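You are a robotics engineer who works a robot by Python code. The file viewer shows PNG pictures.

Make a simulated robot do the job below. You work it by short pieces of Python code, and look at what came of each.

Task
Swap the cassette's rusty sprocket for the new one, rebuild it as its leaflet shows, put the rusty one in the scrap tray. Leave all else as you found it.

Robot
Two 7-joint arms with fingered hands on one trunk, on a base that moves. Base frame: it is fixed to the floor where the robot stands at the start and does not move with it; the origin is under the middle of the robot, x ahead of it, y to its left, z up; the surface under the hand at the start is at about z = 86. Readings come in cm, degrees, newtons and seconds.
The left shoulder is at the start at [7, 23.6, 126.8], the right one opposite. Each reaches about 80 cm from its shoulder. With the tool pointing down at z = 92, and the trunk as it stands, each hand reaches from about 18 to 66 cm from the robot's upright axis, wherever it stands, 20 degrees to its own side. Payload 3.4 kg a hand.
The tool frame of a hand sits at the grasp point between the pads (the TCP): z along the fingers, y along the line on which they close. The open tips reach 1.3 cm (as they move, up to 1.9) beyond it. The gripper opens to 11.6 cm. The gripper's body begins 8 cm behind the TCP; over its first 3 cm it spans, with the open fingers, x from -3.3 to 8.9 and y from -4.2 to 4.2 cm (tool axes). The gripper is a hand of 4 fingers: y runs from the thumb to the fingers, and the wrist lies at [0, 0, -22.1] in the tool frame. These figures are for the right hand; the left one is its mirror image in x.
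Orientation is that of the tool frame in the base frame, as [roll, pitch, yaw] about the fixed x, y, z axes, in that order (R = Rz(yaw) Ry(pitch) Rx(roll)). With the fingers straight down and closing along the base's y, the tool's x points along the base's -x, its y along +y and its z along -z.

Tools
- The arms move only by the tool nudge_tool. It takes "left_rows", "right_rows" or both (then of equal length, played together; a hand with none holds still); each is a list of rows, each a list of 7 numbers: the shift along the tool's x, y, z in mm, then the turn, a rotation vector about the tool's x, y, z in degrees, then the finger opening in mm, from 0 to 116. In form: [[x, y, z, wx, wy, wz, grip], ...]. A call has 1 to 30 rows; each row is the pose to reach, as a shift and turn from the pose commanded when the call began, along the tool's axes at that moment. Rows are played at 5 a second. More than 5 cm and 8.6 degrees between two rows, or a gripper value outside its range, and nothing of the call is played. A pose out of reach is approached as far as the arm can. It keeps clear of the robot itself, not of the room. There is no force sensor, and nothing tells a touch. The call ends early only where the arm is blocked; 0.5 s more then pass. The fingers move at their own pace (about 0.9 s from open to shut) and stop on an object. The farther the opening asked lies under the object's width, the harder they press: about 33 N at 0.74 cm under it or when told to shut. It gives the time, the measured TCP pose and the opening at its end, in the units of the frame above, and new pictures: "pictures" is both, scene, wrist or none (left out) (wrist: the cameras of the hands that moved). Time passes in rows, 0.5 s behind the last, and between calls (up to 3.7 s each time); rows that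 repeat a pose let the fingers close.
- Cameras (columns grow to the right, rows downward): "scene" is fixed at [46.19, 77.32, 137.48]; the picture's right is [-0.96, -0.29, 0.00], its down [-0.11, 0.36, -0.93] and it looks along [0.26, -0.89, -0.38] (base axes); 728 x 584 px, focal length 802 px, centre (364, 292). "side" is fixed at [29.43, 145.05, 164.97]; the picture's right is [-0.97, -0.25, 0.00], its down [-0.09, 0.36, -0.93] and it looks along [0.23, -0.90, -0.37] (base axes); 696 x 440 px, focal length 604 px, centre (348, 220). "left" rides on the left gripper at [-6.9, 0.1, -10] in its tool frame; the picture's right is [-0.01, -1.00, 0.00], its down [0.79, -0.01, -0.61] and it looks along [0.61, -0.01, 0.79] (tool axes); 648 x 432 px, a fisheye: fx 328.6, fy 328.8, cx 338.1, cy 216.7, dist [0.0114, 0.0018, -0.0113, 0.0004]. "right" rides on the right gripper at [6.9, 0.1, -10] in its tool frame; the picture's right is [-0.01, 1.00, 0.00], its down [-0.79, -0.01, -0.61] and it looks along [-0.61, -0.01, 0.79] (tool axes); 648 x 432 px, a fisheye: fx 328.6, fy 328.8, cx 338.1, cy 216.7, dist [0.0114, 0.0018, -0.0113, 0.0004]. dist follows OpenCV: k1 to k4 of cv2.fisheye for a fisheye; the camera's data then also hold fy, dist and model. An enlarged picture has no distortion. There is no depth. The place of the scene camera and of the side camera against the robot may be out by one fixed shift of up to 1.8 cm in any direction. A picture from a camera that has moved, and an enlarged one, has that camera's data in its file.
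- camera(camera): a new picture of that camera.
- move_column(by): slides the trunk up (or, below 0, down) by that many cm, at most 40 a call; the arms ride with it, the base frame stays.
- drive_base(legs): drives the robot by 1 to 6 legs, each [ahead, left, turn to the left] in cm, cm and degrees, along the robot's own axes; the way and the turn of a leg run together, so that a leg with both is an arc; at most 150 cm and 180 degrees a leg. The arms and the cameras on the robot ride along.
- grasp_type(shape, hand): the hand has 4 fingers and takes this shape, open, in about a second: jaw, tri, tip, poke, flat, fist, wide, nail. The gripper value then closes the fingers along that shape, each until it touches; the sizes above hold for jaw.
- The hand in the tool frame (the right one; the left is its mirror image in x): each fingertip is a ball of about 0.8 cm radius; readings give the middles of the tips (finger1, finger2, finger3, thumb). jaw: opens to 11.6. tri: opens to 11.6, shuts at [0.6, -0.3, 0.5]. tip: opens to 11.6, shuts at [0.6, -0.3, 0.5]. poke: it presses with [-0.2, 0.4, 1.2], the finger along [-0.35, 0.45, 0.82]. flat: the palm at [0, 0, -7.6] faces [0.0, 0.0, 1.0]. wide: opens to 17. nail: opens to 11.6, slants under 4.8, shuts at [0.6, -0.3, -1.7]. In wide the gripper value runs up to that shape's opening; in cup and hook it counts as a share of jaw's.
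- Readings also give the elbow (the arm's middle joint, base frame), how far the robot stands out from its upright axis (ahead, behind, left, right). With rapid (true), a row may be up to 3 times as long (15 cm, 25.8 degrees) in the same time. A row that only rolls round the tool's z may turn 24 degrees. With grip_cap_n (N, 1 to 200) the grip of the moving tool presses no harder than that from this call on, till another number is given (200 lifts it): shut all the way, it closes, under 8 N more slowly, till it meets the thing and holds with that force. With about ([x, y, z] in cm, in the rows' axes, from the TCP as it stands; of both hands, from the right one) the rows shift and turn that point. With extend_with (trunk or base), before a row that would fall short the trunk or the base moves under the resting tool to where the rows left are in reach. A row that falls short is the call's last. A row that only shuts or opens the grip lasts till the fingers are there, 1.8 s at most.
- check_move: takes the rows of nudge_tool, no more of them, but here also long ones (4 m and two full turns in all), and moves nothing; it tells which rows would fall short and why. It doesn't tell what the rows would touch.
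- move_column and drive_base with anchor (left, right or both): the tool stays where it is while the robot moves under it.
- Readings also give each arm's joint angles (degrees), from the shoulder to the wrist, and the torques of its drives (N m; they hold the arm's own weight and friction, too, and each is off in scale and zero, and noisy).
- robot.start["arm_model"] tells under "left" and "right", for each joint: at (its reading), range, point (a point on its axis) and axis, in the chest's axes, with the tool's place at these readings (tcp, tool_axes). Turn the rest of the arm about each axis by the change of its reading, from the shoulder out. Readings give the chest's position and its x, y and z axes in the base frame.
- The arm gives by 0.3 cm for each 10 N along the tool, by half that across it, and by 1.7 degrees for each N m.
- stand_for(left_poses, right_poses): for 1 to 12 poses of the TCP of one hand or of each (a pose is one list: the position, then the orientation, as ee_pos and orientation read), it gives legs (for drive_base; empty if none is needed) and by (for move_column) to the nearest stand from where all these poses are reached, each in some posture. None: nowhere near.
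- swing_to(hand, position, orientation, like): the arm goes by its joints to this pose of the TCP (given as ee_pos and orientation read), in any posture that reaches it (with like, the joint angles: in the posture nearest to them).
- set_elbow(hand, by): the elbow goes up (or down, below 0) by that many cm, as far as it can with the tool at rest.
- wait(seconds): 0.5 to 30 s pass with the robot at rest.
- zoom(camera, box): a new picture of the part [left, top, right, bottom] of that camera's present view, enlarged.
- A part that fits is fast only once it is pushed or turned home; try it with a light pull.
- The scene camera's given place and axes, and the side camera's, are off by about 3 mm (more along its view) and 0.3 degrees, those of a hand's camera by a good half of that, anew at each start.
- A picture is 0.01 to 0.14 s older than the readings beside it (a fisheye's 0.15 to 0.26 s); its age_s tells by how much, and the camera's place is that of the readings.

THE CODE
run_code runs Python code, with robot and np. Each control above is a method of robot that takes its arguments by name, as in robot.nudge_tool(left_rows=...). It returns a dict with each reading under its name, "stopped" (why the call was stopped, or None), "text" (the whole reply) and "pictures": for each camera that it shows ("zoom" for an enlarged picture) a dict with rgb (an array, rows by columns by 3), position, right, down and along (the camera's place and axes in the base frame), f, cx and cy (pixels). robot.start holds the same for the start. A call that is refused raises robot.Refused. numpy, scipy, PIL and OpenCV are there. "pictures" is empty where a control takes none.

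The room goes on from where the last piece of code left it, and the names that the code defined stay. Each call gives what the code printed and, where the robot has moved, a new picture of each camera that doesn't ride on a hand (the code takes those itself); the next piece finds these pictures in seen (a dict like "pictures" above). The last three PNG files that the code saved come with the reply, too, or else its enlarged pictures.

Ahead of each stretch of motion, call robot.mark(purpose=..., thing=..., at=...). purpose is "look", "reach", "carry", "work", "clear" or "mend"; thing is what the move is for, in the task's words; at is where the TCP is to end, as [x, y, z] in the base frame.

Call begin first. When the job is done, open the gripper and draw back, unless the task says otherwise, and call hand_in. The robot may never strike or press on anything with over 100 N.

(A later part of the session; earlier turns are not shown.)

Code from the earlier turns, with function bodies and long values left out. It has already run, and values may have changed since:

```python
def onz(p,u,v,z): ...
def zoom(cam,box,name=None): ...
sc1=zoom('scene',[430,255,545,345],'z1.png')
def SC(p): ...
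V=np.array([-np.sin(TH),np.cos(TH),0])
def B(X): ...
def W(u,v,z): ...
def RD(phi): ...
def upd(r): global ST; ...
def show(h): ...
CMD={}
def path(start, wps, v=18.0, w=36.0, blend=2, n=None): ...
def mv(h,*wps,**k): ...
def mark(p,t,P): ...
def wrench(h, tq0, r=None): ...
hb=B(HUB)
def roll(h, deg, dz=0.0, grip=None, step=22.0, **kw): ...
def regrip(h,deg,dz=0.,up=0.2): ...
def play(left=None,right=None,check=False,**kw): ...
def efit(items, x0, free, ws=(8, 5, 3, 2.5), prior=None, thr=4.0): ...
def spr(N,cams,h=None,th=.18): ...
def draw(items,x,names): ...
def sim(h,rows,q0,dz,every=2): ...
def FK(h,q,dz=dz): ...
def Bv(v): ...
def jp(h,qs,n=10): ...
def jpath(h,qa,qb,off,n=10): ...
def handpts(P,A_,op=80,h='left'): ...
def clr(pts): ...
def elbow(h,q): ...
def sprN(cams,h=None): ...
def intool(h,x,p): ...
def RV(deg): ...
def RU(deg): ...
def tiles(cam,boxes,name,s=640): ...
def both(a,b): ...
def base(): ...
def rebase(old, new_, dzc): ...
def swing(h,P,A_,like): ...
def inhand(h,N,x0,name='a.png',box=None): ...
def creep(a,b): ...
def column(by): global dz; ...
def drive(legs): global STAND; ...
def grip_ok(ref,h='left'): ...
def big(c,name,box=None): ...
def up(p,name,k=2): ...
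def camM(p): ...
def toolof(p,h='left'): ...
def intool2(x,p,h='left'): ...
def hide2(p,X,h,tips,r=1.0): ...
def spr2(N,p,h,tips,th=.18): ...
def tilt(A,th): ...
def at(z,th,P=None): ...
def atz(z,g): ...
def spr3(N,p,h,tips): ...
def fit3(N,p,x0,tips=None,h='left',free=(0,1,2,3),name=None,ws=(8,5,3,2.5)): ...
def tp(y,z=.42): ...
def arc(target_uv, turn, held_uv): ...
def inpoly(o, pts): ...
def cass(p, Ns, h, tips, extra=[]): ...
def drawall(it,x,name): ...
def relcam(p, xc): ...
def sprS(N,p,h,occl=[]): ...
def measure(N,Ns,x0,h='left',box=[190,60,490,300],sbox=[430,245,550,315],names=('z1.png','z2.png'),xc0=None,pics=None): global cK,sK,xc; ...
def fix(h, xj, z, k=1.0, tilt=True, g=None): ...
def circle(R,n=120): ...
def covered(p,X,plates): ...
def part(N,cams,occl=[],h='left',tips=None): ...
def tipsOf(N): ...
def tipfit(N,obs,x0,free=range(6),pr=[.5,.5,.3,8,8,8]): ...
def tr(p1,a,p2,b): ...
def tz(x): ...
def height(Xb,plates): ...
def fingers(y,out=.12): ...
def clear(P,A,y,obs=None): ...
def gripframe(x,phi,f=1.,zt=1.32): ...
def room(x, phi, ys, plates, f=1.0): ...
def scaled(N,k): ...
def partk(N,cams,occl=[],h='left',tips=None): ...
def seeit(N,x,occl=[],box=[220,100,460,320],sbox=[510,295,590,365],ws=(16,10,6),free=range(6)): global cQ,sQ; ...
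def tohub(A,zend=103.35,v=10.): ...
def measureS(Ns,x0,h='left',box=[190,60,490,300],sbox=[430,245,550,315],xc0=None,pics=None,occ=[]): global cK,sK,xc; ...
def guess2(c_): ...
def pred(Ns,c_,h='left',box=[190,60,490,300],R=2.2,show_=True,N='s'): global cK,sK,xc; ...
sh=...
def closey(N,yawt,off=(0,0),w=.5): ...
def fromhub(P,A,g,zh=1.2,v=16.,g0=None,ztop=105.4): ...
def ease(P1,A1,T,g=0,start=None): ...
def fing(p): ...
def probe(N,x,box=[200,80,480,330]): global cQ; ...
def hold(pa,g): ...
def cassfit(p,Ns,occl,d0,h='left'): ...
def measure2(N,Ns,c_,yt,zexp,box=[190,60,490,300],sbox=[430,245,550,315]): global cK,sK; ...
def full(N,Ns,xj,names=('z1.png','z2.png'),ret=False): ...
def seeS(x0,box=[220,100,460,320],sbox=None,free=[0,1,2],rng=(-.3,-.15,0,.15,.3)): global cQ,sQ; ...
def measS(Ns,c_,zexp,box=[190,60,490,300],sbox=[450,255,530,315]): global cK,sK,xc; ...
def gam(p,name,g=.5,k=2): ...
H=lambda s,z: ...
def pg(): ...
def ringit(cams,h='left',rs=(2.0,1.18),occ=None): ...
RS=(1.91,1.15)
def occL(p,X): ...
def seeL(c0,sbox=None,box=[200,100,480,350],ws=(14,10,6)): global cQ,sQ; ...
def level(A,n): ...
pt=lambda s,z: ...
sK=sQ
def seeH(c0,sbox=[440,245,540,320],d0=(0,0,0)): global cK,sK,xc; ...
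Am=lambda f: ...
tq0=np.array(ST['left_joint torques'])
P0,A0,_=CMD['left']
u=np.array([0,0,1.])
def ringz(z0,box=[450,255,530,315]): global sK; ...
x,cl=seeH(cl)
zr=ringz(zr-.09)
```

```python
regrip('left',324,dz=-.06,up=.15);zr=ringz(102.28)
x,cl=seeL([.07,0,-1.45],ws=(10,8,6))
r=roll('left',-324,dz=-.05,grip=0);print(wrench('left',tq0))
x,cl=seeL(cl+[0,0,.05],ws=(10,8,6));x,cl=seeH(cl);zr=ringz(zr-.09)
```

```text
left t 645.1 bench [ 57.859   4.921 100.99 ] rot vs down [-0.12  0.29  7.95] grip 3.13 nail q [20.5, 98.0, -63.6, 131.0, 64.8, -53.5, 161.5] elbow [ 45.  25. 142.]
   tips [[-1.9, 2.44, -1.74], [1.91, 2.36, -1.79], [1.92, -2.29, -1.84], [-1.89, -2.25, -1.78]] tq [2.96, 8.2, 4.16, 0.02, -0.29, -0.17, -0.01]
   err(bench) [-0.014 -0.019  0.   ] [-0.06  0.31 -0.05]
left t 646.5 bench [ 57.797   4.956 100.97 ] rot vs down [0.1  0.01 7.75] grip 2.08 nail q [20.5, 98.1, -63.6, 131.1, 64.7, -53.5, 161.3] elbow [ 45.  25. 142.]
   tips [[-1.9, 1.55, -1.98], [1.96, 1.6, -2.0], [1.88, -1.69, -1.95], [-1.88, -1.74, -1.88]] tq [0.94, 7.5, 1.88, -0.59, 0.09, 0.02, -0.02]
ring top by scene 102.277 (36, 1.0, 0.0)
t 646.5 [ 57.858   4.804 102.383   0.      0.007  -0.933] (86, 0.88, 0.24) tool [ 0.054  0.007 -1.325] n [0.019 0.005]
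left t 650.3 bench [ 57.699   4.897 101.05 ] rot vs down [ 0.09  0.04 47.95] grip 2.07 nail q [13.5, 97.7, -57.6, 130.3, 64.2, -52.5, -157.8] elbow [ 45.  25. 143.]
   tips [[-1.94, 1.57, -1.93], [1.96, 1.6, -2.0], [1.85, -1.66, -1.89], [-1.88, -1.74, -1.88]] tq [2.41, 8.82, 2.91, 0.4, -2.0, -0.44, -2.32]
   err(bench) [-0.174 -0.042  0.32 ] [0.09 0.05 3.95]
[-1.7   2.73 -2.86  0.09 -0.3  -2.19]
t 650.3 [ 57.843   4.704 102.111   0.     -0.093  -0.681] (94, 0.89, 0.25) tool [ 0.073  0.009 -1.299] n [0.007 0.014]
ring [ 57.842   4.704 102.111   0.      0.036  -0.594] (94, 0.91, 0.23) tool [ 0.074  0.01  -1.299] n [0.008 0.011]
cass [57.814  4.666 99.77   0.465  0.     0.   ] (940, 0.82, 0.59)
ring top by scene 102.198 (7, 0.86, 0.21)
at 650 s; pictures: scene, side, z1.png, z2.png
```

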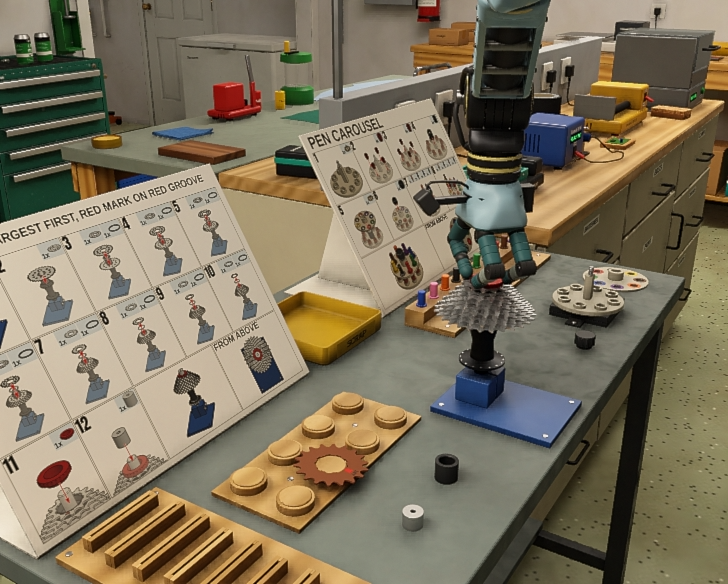

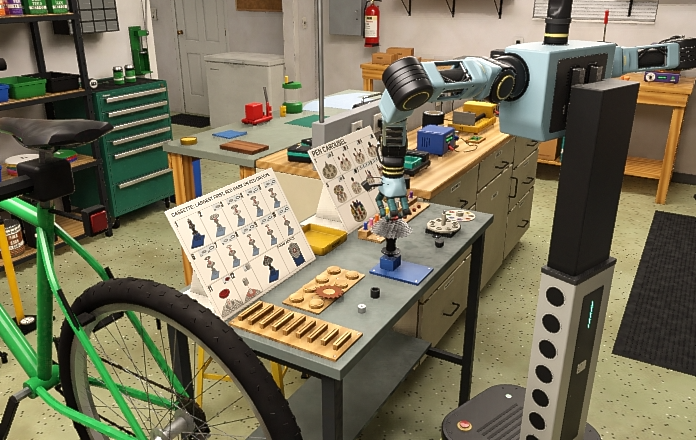

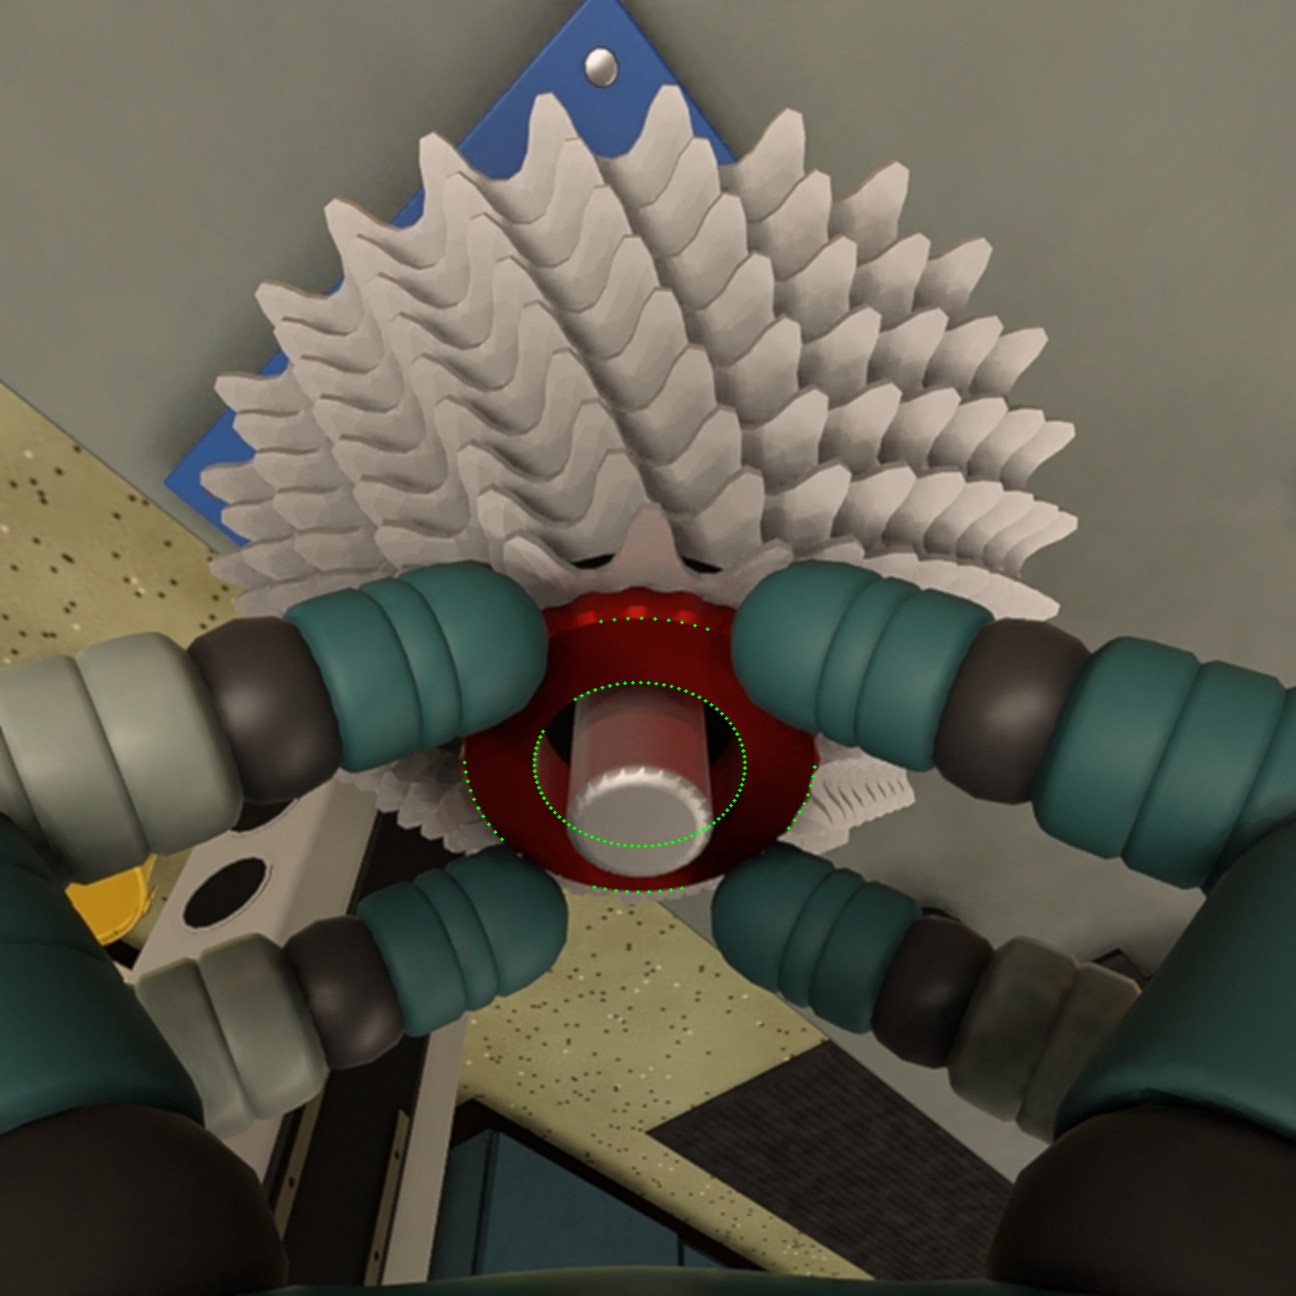

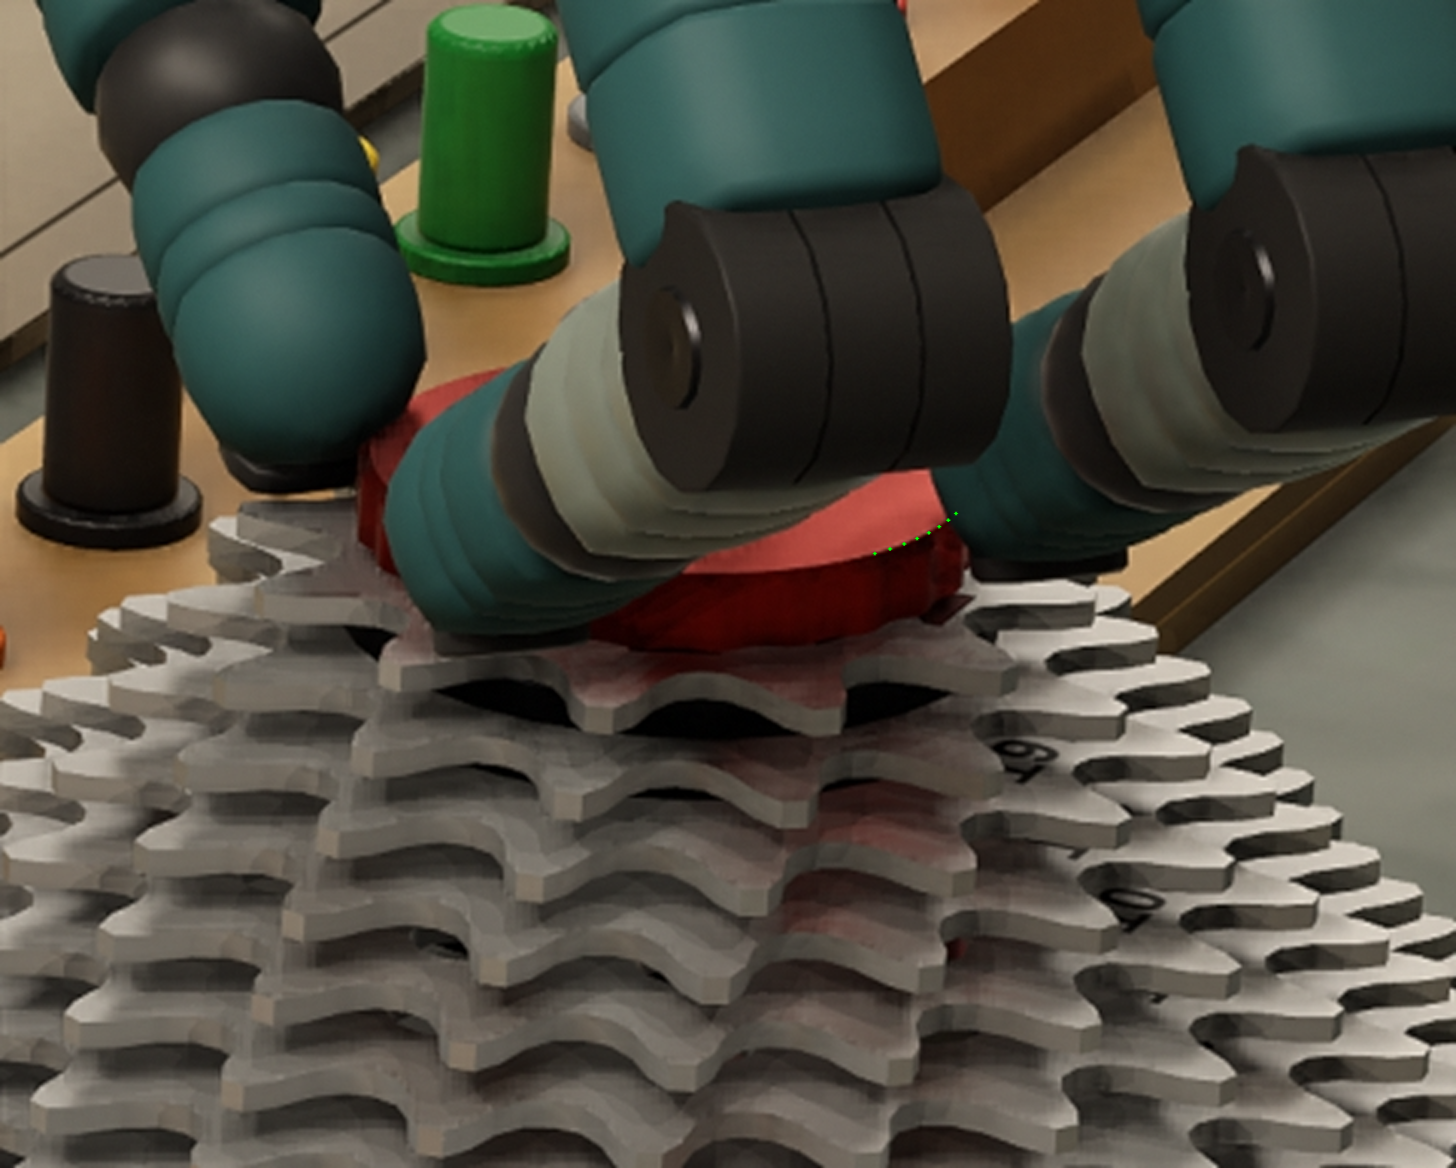

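```python
P0,A0,_=CMD['left'];u=np.array([0,0,1.]);A1=RD(47.3)
pa=[[P0+.1*u,A1,0.],[P0+.15*u,A1,27.],[P0+.3*u,A1,33.]];pa+=hold(path(pa[-1],[(P0+1.2*u,RD(52),33,5),(P0+4.8*u,RD(72),33)],v=9,w=38,blend=2),33)
mark('clear','lockring',pa[-1][0]);r=play(left=pa)
upd(robot.grasp_type(shape='jaw',hand='left'));CMD['left'][2]=116.;show('left')
zr=ringz(102.2)
z1=SC(zoom('scene',[385,495,440,540]));up(z1,'z1.png')
```

```text
left t 652.8 bench [ 57.75    4.901 105.41 ] rot vs down [ 0.02  0.15 71.95] grip 3.32 nail q [17.7, 105.7, -55.7, 136.2, 72.5, -53.8, -136.1] elbow [ 44.  25. 146.]
   tips [[-1.89, 2.38, -1.71], [1.92, 2.41, -1.79], [1.93, -2.37, -1.75], [-1.87, -2.47, -1.65]] tq [3.29, 7.85, 4.63, -0.61, -0.08, -0.12, -0.01]
   err(bench) [-0.123 -0.039 -0.12 ] [-0.03  0.14 -0.05]
left t 653.7 bench [ 57.773   4.855 105.39 ] rot vs down [ 0.02  0.15 71.95] grip 11.47 jaw q [17.7, 105.5, -55.6, 136.2, 72.5, -53.9, -136.1] elbow [ 44.  25. 146.]
   tips [[-1.88, 6.53, 0.5], [1.87, 6.54, 0.42], [1.93, -6.5, 0.5], [-1.92, -6.5, 0.49]] tq [3.13, 8.85, 3.49, -0.43, -0.12, -0.06, -0.01]
ring top by scene 102.192 (156, 0.95, 0.25)
at 654 s; pictures: scene, side, z2.png, z1.png
```

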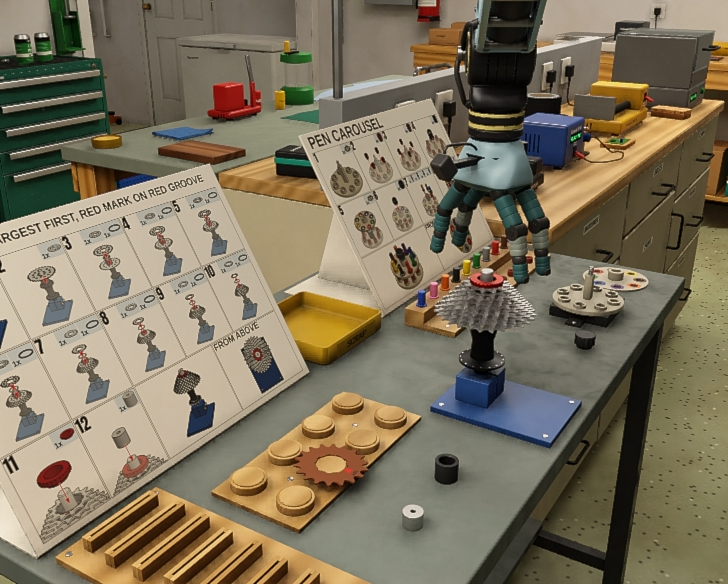

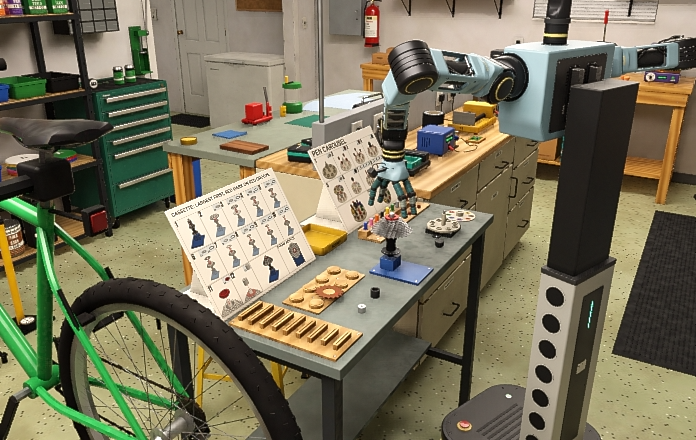

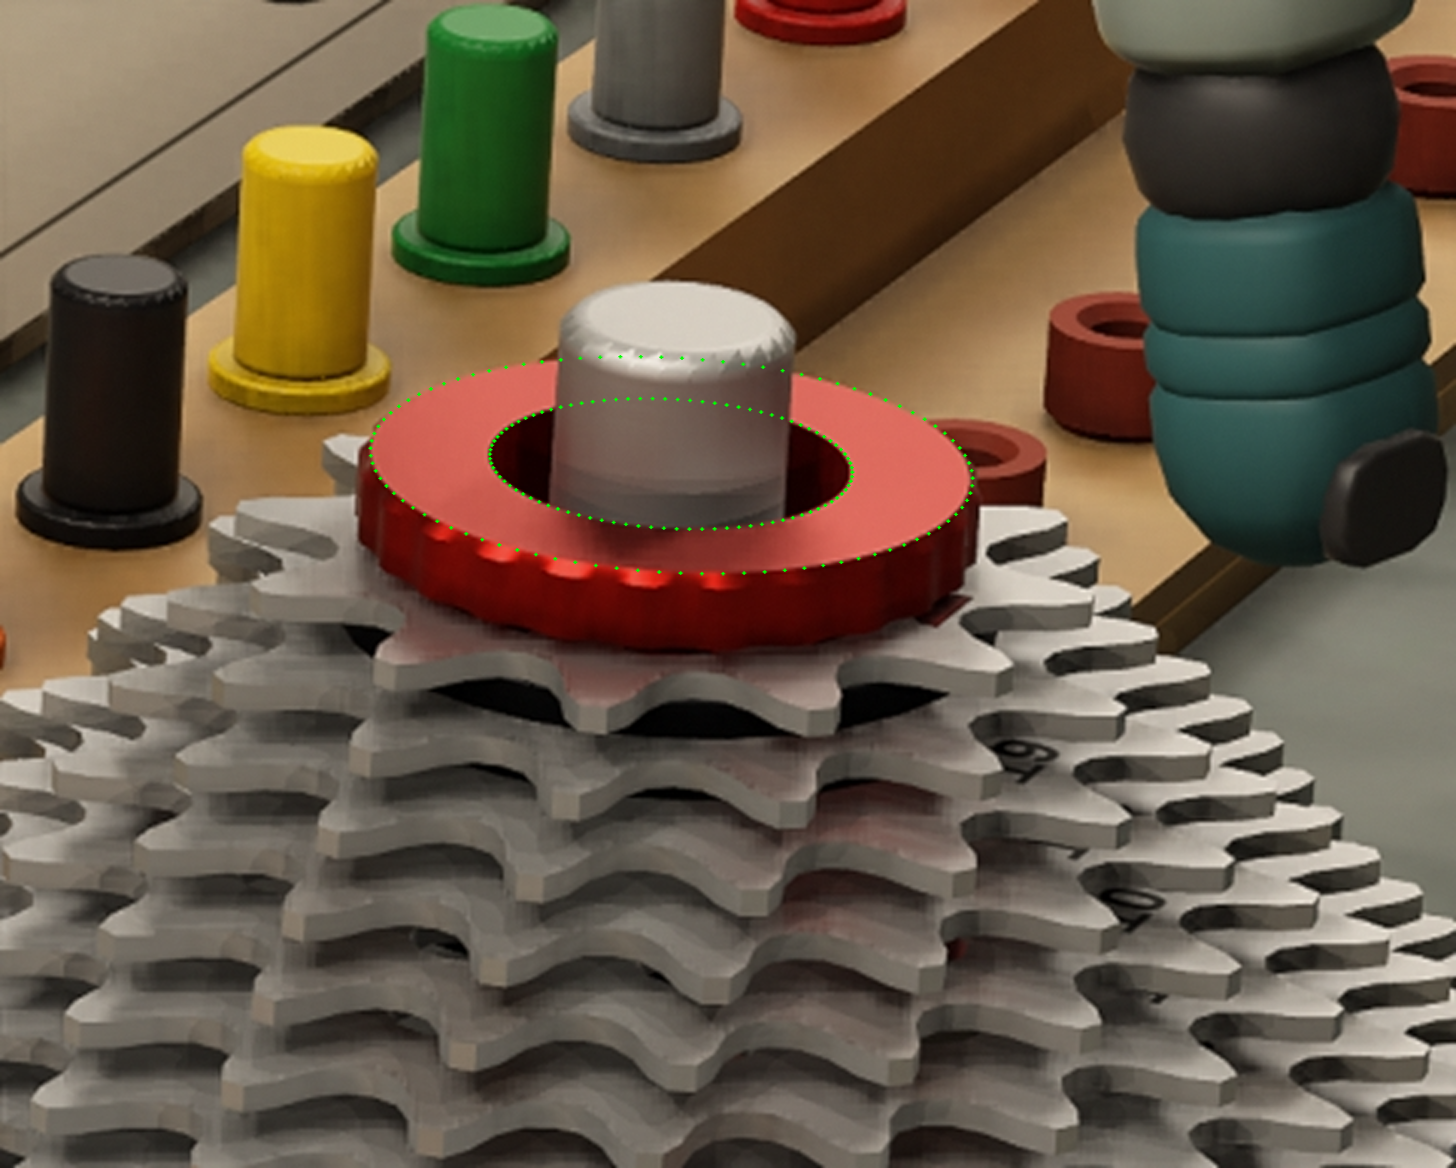

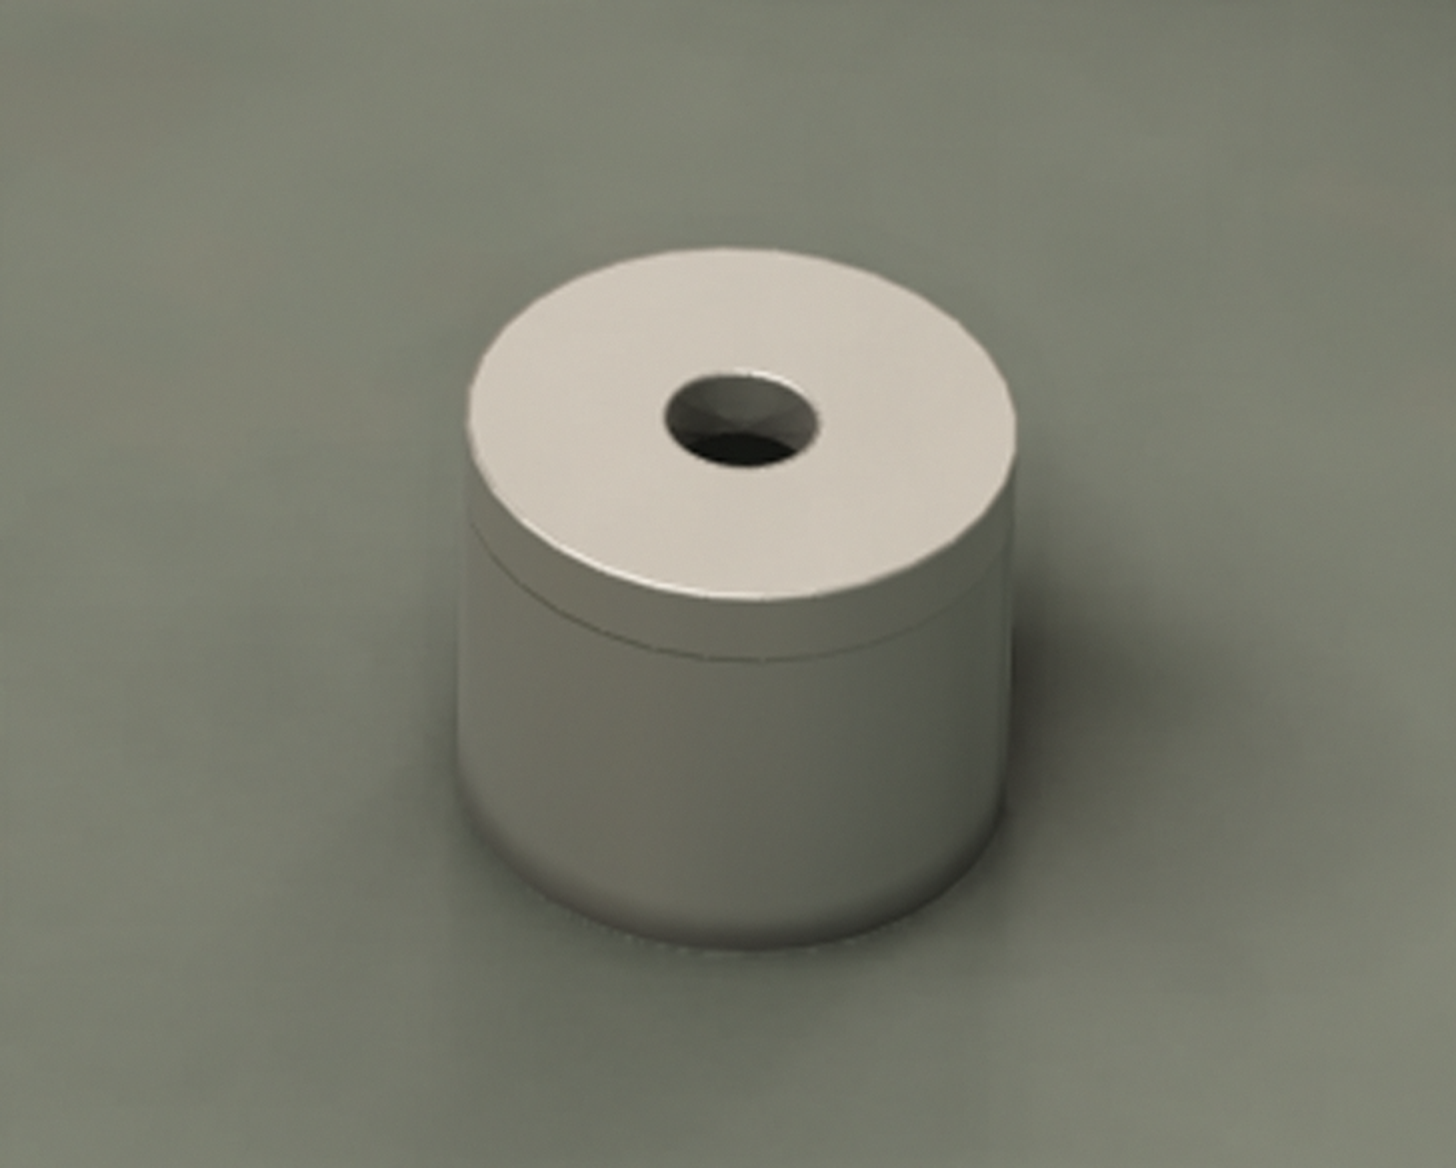

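```python
import os,glob
print(os.getcwd(),len(os.listdir('.')),sorted(os.listdir('.'))[:40])
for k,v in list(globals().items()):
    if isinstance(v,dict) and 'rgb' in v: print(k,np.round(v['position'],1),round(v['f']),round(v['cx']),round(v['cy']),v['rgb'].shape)
```

```text
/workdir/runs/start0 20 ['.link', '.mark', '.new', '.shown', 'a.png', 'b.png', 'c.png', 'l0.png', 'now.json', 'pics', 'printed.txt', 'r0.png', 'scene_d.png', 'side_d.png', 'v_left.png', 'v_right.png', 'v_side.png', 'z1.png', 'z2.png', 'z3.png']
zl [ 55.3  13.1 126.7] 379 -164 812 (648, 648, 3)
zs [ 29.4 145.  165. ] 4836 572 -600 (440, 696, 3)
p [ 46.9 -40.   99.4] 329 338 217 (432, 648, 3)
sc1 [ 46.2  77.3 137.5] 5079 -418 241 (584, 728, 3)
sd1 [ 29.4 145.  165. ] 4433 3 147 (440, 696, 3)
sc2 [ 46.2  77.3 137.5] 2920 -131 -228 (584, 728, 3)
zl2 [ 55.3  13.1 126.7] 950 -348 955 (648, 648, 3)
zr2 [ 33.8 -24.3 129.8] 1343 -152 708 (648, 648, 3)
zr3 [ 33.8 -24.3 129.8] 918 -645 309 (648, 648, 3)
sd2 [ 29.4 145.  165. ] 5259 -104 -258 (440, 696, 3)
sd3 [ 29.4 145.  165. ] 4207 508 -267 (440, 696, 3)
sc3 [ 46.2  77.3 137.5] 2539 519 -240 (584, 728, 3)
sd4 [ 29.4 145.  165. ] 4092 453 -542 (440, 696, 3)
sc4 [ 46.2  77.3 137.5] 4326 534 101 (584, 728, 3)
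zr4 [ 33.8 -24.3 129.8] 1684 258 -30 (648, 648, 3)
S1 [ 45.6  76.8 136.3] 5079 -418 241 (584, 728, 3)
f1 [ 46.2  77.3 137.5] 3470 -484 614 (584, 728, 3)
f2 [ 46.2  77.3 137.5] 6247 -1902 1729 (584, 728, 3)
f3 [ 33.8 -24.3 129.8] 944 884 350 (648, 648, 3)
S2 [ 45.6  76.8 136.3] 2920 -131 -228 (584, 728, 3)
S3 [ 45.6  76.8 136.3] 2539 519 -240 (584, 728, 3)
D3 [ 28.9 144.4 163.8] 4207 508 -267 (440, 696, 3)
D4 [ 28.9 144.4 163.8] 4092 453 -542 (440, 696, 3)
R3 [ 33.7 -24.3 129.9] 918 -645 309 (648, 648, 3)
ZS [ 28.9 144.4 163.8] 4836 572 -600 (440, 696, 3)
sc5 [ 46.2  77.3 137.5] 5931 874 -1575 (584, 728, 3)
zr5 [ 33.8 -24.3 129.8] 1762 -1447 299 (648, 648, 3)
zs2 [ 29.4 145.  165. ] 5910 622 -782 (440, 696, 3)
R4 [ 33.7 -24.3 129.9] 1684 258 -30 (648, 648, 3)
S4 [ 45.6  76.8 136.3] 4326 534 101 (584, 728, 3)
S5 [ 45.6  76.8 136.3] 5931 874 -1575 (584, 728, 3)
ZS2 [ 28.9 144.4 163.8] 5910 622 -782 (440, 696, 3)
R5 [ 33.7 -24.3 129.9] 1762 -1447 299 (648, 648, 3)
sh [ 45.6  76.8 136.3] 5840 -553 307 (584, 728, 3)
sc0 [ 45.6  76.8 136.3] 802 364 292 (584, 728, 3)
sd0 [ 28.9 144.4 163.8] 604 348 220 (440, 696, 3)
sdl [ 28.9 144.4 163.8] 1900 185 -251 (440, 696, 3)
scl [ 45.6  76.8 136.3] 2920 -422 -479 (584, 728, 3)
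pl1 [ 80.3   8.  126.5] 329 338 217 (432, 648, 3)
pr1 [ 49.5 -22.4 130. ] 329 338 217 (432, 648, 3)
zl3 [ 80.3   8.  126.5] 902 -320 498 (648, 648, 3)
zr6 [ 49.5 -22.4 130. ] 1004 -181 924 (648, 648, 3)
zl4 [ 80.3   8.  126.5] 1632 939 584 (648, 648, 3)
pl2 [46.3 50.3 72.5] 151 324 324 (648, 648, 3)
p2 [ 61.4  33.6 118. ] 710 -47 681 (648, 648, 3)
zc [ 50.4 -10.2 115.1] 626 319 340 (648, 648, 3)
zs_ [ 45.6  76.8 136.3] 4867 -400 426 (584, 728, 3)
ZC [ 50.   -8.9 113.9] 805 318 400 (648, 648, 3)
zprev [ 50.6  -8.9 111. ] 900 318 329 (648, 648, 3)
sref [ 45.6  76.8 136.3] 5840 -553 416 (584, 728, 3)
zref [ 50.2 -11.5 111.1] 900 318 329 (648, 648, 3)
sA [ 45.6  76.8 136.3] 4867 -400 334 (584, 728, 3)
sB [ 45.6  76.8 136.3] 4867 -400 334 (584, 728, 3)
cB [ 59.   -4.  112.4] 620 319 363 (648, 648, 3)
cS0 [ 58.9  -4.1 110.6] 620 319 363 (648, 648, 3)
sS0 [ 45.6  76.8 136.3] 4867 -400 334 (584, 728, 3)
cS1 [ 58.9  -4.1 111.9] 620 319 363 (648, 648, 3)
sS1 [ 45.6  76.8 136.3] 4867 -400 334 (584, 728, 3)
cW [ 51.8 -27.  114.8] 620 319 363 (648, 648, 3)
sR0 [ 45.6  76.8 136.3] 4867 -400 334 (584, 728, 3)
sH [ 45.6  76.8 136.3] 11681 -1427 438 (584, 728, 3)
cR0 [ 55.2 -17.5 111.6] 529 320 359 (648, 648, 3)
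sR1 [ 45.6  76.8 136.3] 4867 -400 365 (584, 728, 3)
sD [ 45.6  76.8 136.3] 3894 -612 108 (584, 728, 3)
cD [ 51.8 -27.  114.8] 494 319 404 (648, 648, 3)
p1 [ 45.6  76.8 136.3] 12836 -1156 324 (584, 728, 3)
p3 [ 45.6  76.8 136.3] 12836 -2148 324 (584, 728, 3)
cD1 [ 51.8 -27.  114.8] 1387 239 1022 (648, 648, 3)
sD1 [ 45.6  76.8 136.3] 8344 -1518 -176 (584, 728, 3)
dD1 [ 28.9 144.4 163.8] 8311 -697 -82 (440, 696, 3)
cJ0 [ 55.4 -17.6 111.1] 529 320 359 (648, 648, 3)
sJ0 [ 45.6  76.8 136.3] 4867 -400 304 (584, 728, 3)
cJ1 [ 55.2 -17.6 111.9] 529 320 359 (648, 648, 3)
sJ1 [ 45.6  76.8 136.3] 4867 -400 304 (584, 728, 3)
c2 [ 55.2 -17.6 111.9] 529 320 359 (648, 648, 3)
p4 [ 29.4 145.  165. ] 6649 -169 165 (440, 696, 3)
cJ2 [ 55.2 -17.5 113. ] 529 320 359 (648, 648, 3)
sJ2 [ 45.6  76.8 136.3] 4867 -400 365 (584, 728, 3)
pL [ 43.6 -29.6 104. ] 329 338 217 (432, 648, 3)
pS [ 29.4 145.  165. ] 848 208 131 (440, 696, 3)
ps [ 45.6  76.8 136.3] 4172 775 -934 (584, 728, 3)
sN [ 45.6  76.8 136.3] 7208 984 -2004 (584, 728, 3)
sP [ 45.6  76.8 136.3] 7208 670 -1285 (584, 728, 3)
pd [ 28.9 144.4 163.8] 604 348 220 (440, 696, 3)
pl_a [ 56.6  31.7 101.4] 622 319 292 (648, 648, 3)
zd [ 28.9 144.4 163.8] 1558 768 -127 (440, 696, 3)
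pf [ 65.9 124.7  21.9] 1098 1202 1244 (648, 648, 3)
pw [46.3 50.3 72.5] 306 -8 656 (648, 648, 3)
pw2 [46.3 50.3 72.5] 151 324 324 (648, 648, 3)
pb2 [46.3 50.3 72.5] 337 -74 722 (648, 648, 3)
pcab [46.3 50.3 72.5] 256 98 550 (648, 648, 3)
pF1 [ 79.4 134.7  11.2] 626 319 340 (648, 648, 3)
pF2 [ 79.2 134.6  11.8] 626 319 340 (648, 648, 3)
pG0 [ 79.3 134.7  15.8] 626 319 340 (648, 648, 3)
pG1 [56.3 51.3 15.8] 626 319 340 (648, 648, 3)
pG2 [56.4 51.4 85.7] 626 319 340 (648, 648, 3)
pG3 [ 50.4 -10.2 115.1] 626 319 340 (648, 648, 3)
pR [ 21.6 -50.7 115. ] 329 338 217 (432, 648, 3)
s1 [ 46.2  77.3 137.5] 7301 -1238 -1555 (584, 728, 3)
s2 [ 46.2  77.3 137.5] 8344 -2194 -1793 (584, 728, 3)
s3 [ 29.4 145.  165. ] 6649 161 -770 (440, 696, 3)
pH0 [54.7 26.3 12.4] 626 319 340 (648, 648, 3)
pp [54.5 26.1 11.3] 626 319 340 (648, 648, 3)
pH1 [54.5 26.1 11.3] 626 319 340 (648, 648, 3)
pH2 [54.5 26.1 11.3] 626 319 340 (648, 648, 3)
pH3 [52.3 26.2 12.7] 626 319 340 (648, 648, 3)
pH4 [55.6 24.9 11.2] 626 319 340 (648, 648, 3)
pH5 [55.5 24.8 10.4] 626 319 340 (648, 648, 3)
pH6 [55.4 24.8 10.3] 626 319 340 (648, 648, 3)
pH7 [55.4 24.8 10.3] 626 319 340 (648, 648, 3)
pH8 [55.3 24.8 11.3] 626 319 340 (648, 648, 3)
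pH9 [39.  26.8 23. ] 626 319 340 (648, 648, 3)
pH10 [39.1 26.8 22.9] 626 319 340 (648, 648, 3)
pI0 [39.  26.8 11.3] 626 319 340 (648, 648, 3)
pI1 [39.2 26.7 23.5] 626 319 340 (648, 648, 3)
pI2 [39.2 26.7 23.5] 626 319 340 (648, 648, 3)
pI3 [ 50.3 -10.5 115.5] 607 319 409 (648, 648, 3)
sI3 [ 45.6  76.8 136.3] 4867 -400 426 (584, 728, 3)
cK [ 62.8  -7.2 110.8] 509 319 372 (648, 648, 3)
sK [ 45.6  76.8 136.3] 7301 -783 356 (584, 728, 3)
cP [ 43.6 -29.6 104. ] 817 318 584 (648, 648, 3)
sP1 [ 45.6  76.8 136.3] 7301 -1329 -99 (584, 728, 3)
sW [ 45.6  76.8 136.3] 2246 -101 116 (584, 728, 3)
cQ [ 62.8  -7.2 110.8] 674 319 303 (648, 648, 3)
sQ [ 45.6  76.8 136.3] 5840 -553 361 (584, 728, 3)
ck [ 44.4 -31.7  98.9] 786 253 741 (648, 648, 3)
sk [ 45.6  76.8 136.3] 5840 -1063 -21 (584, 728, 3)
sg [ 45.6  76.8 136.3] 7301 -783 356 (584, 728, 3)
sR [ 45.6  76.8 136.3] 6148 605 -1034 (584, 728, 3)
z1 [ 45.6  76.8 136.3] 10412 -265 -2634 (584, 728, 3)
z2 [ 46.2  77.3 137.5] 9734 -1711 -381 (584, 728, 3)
at 654 s; pictures: none, as the robot has not moved
```

```python
def same(p):
    q=dict(p);q.update({k:sK[k] for k in ('position','right','down','along')});return q
for nm in ('sc1','sh','zs_','sref'):
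    p=same(globals()[nm]);it=ringit([p],rs=RS[:1],occ=lambda p,X:(X-W(hb[0],hb[1],102.2))@V>-.5)
    x,q=efit(it,[hb[0],hb[1],102.2,0,0,0],[2],ws=(8,5,3));print(nm,x.round(3),q)
it=ringit([sK],rs=RS[:1],occ=lambda p,X:(X-W(hb[0],hb[1],102.2))@V>-.5);x,q=efit(it,[hb[0],hb[1],102.2,0,0,0],[2],ws=(8,5,3));print('now',x.round(3),q)
p=same(sh);RC=(1.02,.28)
it=ringit([p],rs=RC);x,q=efit(it,[hb[0],hb[1],103.5,0,0,0],[2],ws=(8,5,3));print('cap',x.round(3),q);draw(it,x,['z1.png'])
xC=np.r_[B(onz(z1,371,211,87.3))[:2],87.3,0,0,0];it=ringit([z1],rs=RC);xC,q=efit(it,xC,[0,1],ws=(8,5,3));print(xC.round(3),q);draw(it,xC,['z2.png'])
```

```text
sc1 [ 57.812   4.866 102.198   0.      0.      0.   ] (51, 0.98, 0.25)
sh [ 57.812   4.866 102.141   0.      0.      0.   ] (13, 0.54, 0.9)
zs_ [ 57.812   4.866 102.221   0.      0.      0.   ] (11, 0.64, 0.75)
sref [ 57.812   4.866 102.199   0.      0.      0.   ] (24, 0.92, 0.21)
now [ 57.812   4.866 102.195   0.      0.      0.   ] (52, 0.98, 0.23)
cap [ 57.812   4.866 103.5     0.      0.      0.   ] (51, 0.41, 1.33)
[53.376 29.95  87.3    0.     0.     0.   ] (180, 0.89, 0.45)
at 654 s; pictures: z1.png, z2.png
```

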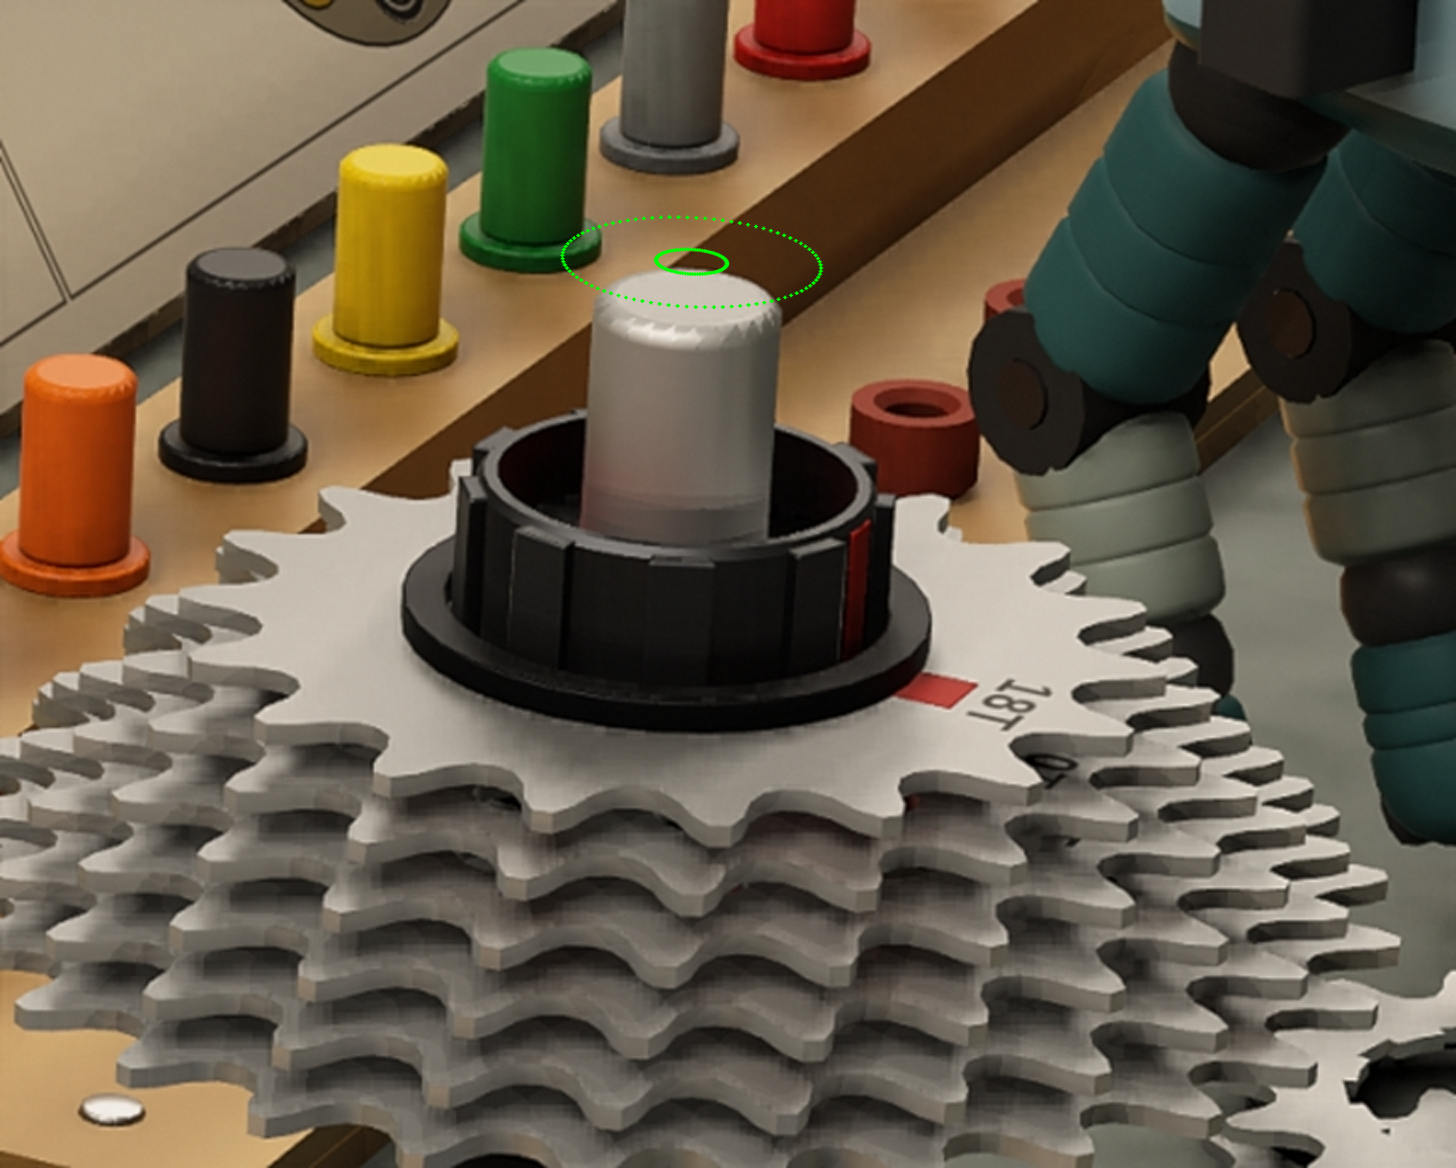

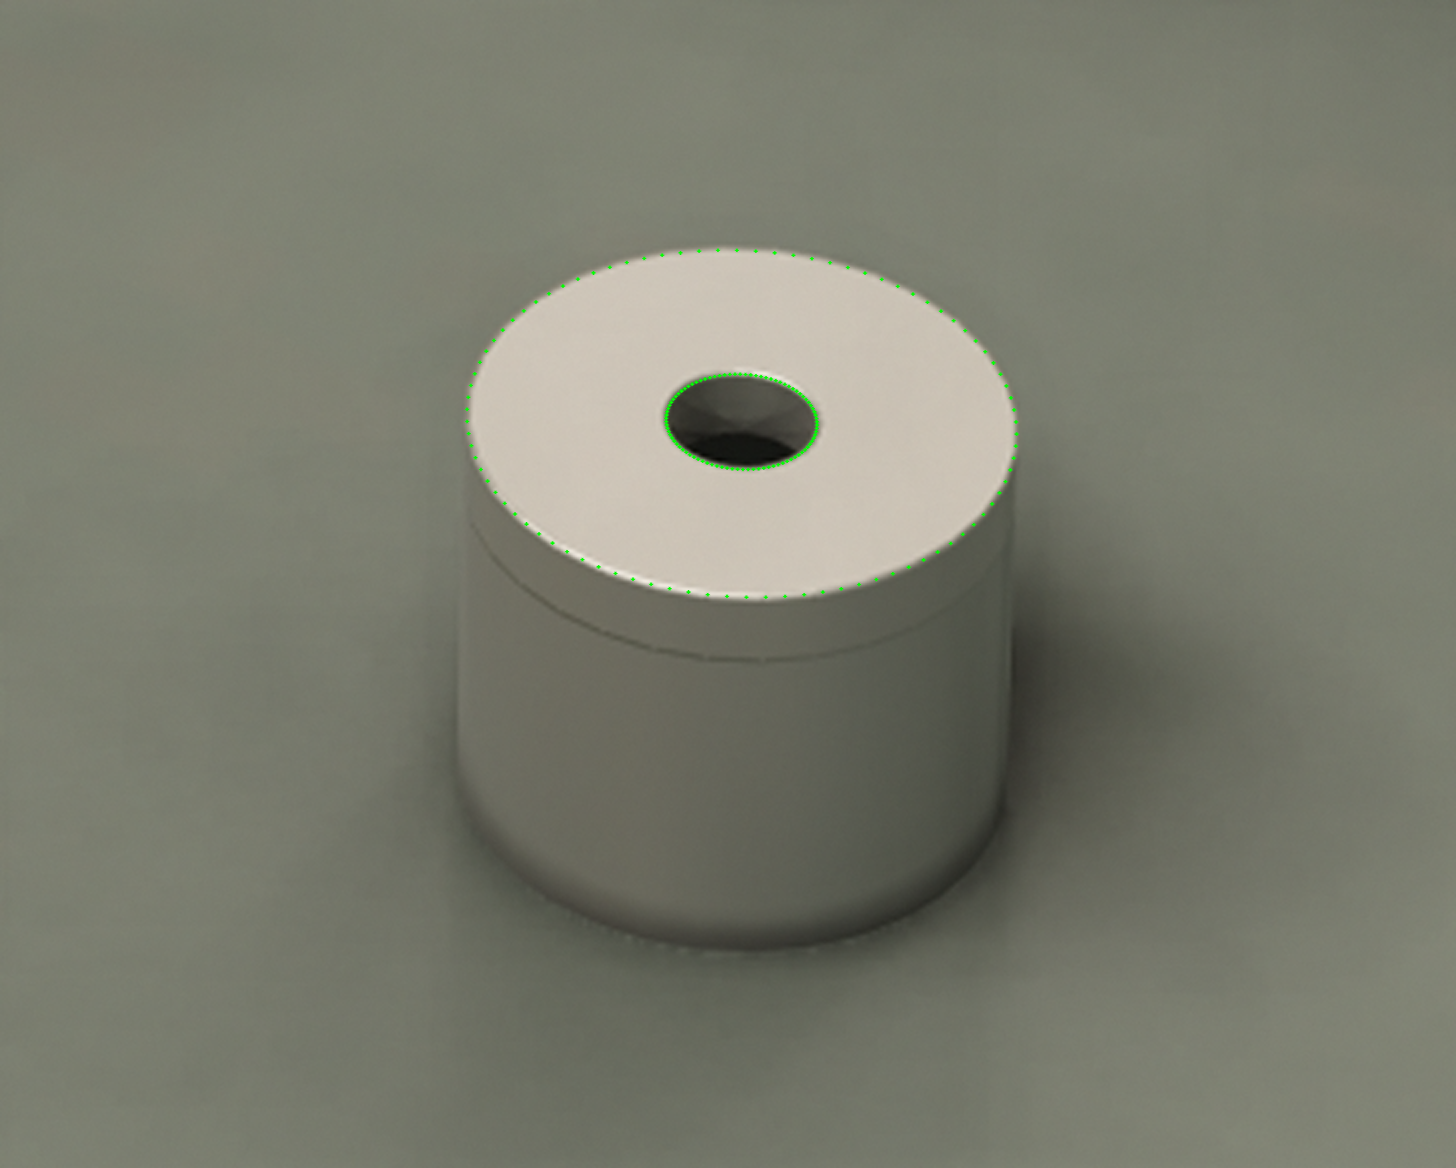

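```python
p=same(sc1);it=ringit([p],rs=RC);x,q=efit(it,[hb[0],hb[1],103.5,0,0,0],[2],ws=(8,5,3));print('cap at start',x.round(3),q);draw(it,x,['z1.png']);ZC0=x[2]
def capP(A,z,c=xC): return W(c[0],c[1],z)+1.85*A[:,0]
for ph in (105,120,135,150):
    A=RD(ph);A0=CMD['left'][1]
    pa=mv('left',(W(56.5,16,105),RD(72+(ph-72)*.4),60),(capP(A,94),A,38),(capP(A,87.4),A,36,6),v=18,w=38,blend=3)
    print(ph,len(pa),play(left=pa,check=True)[:300].split('\nleft fingertips')[0])
```

```text
cap at start [ 57.812   4.866 103.507   0.      0.      0.   ] (180, 0.92, 0.28)
105 16 every row is in reach
120 16 every row is in reach
135 16 every row is in reach
150 18 every row is in reach
at 654 s; pictures: scene, side, z1.png
```

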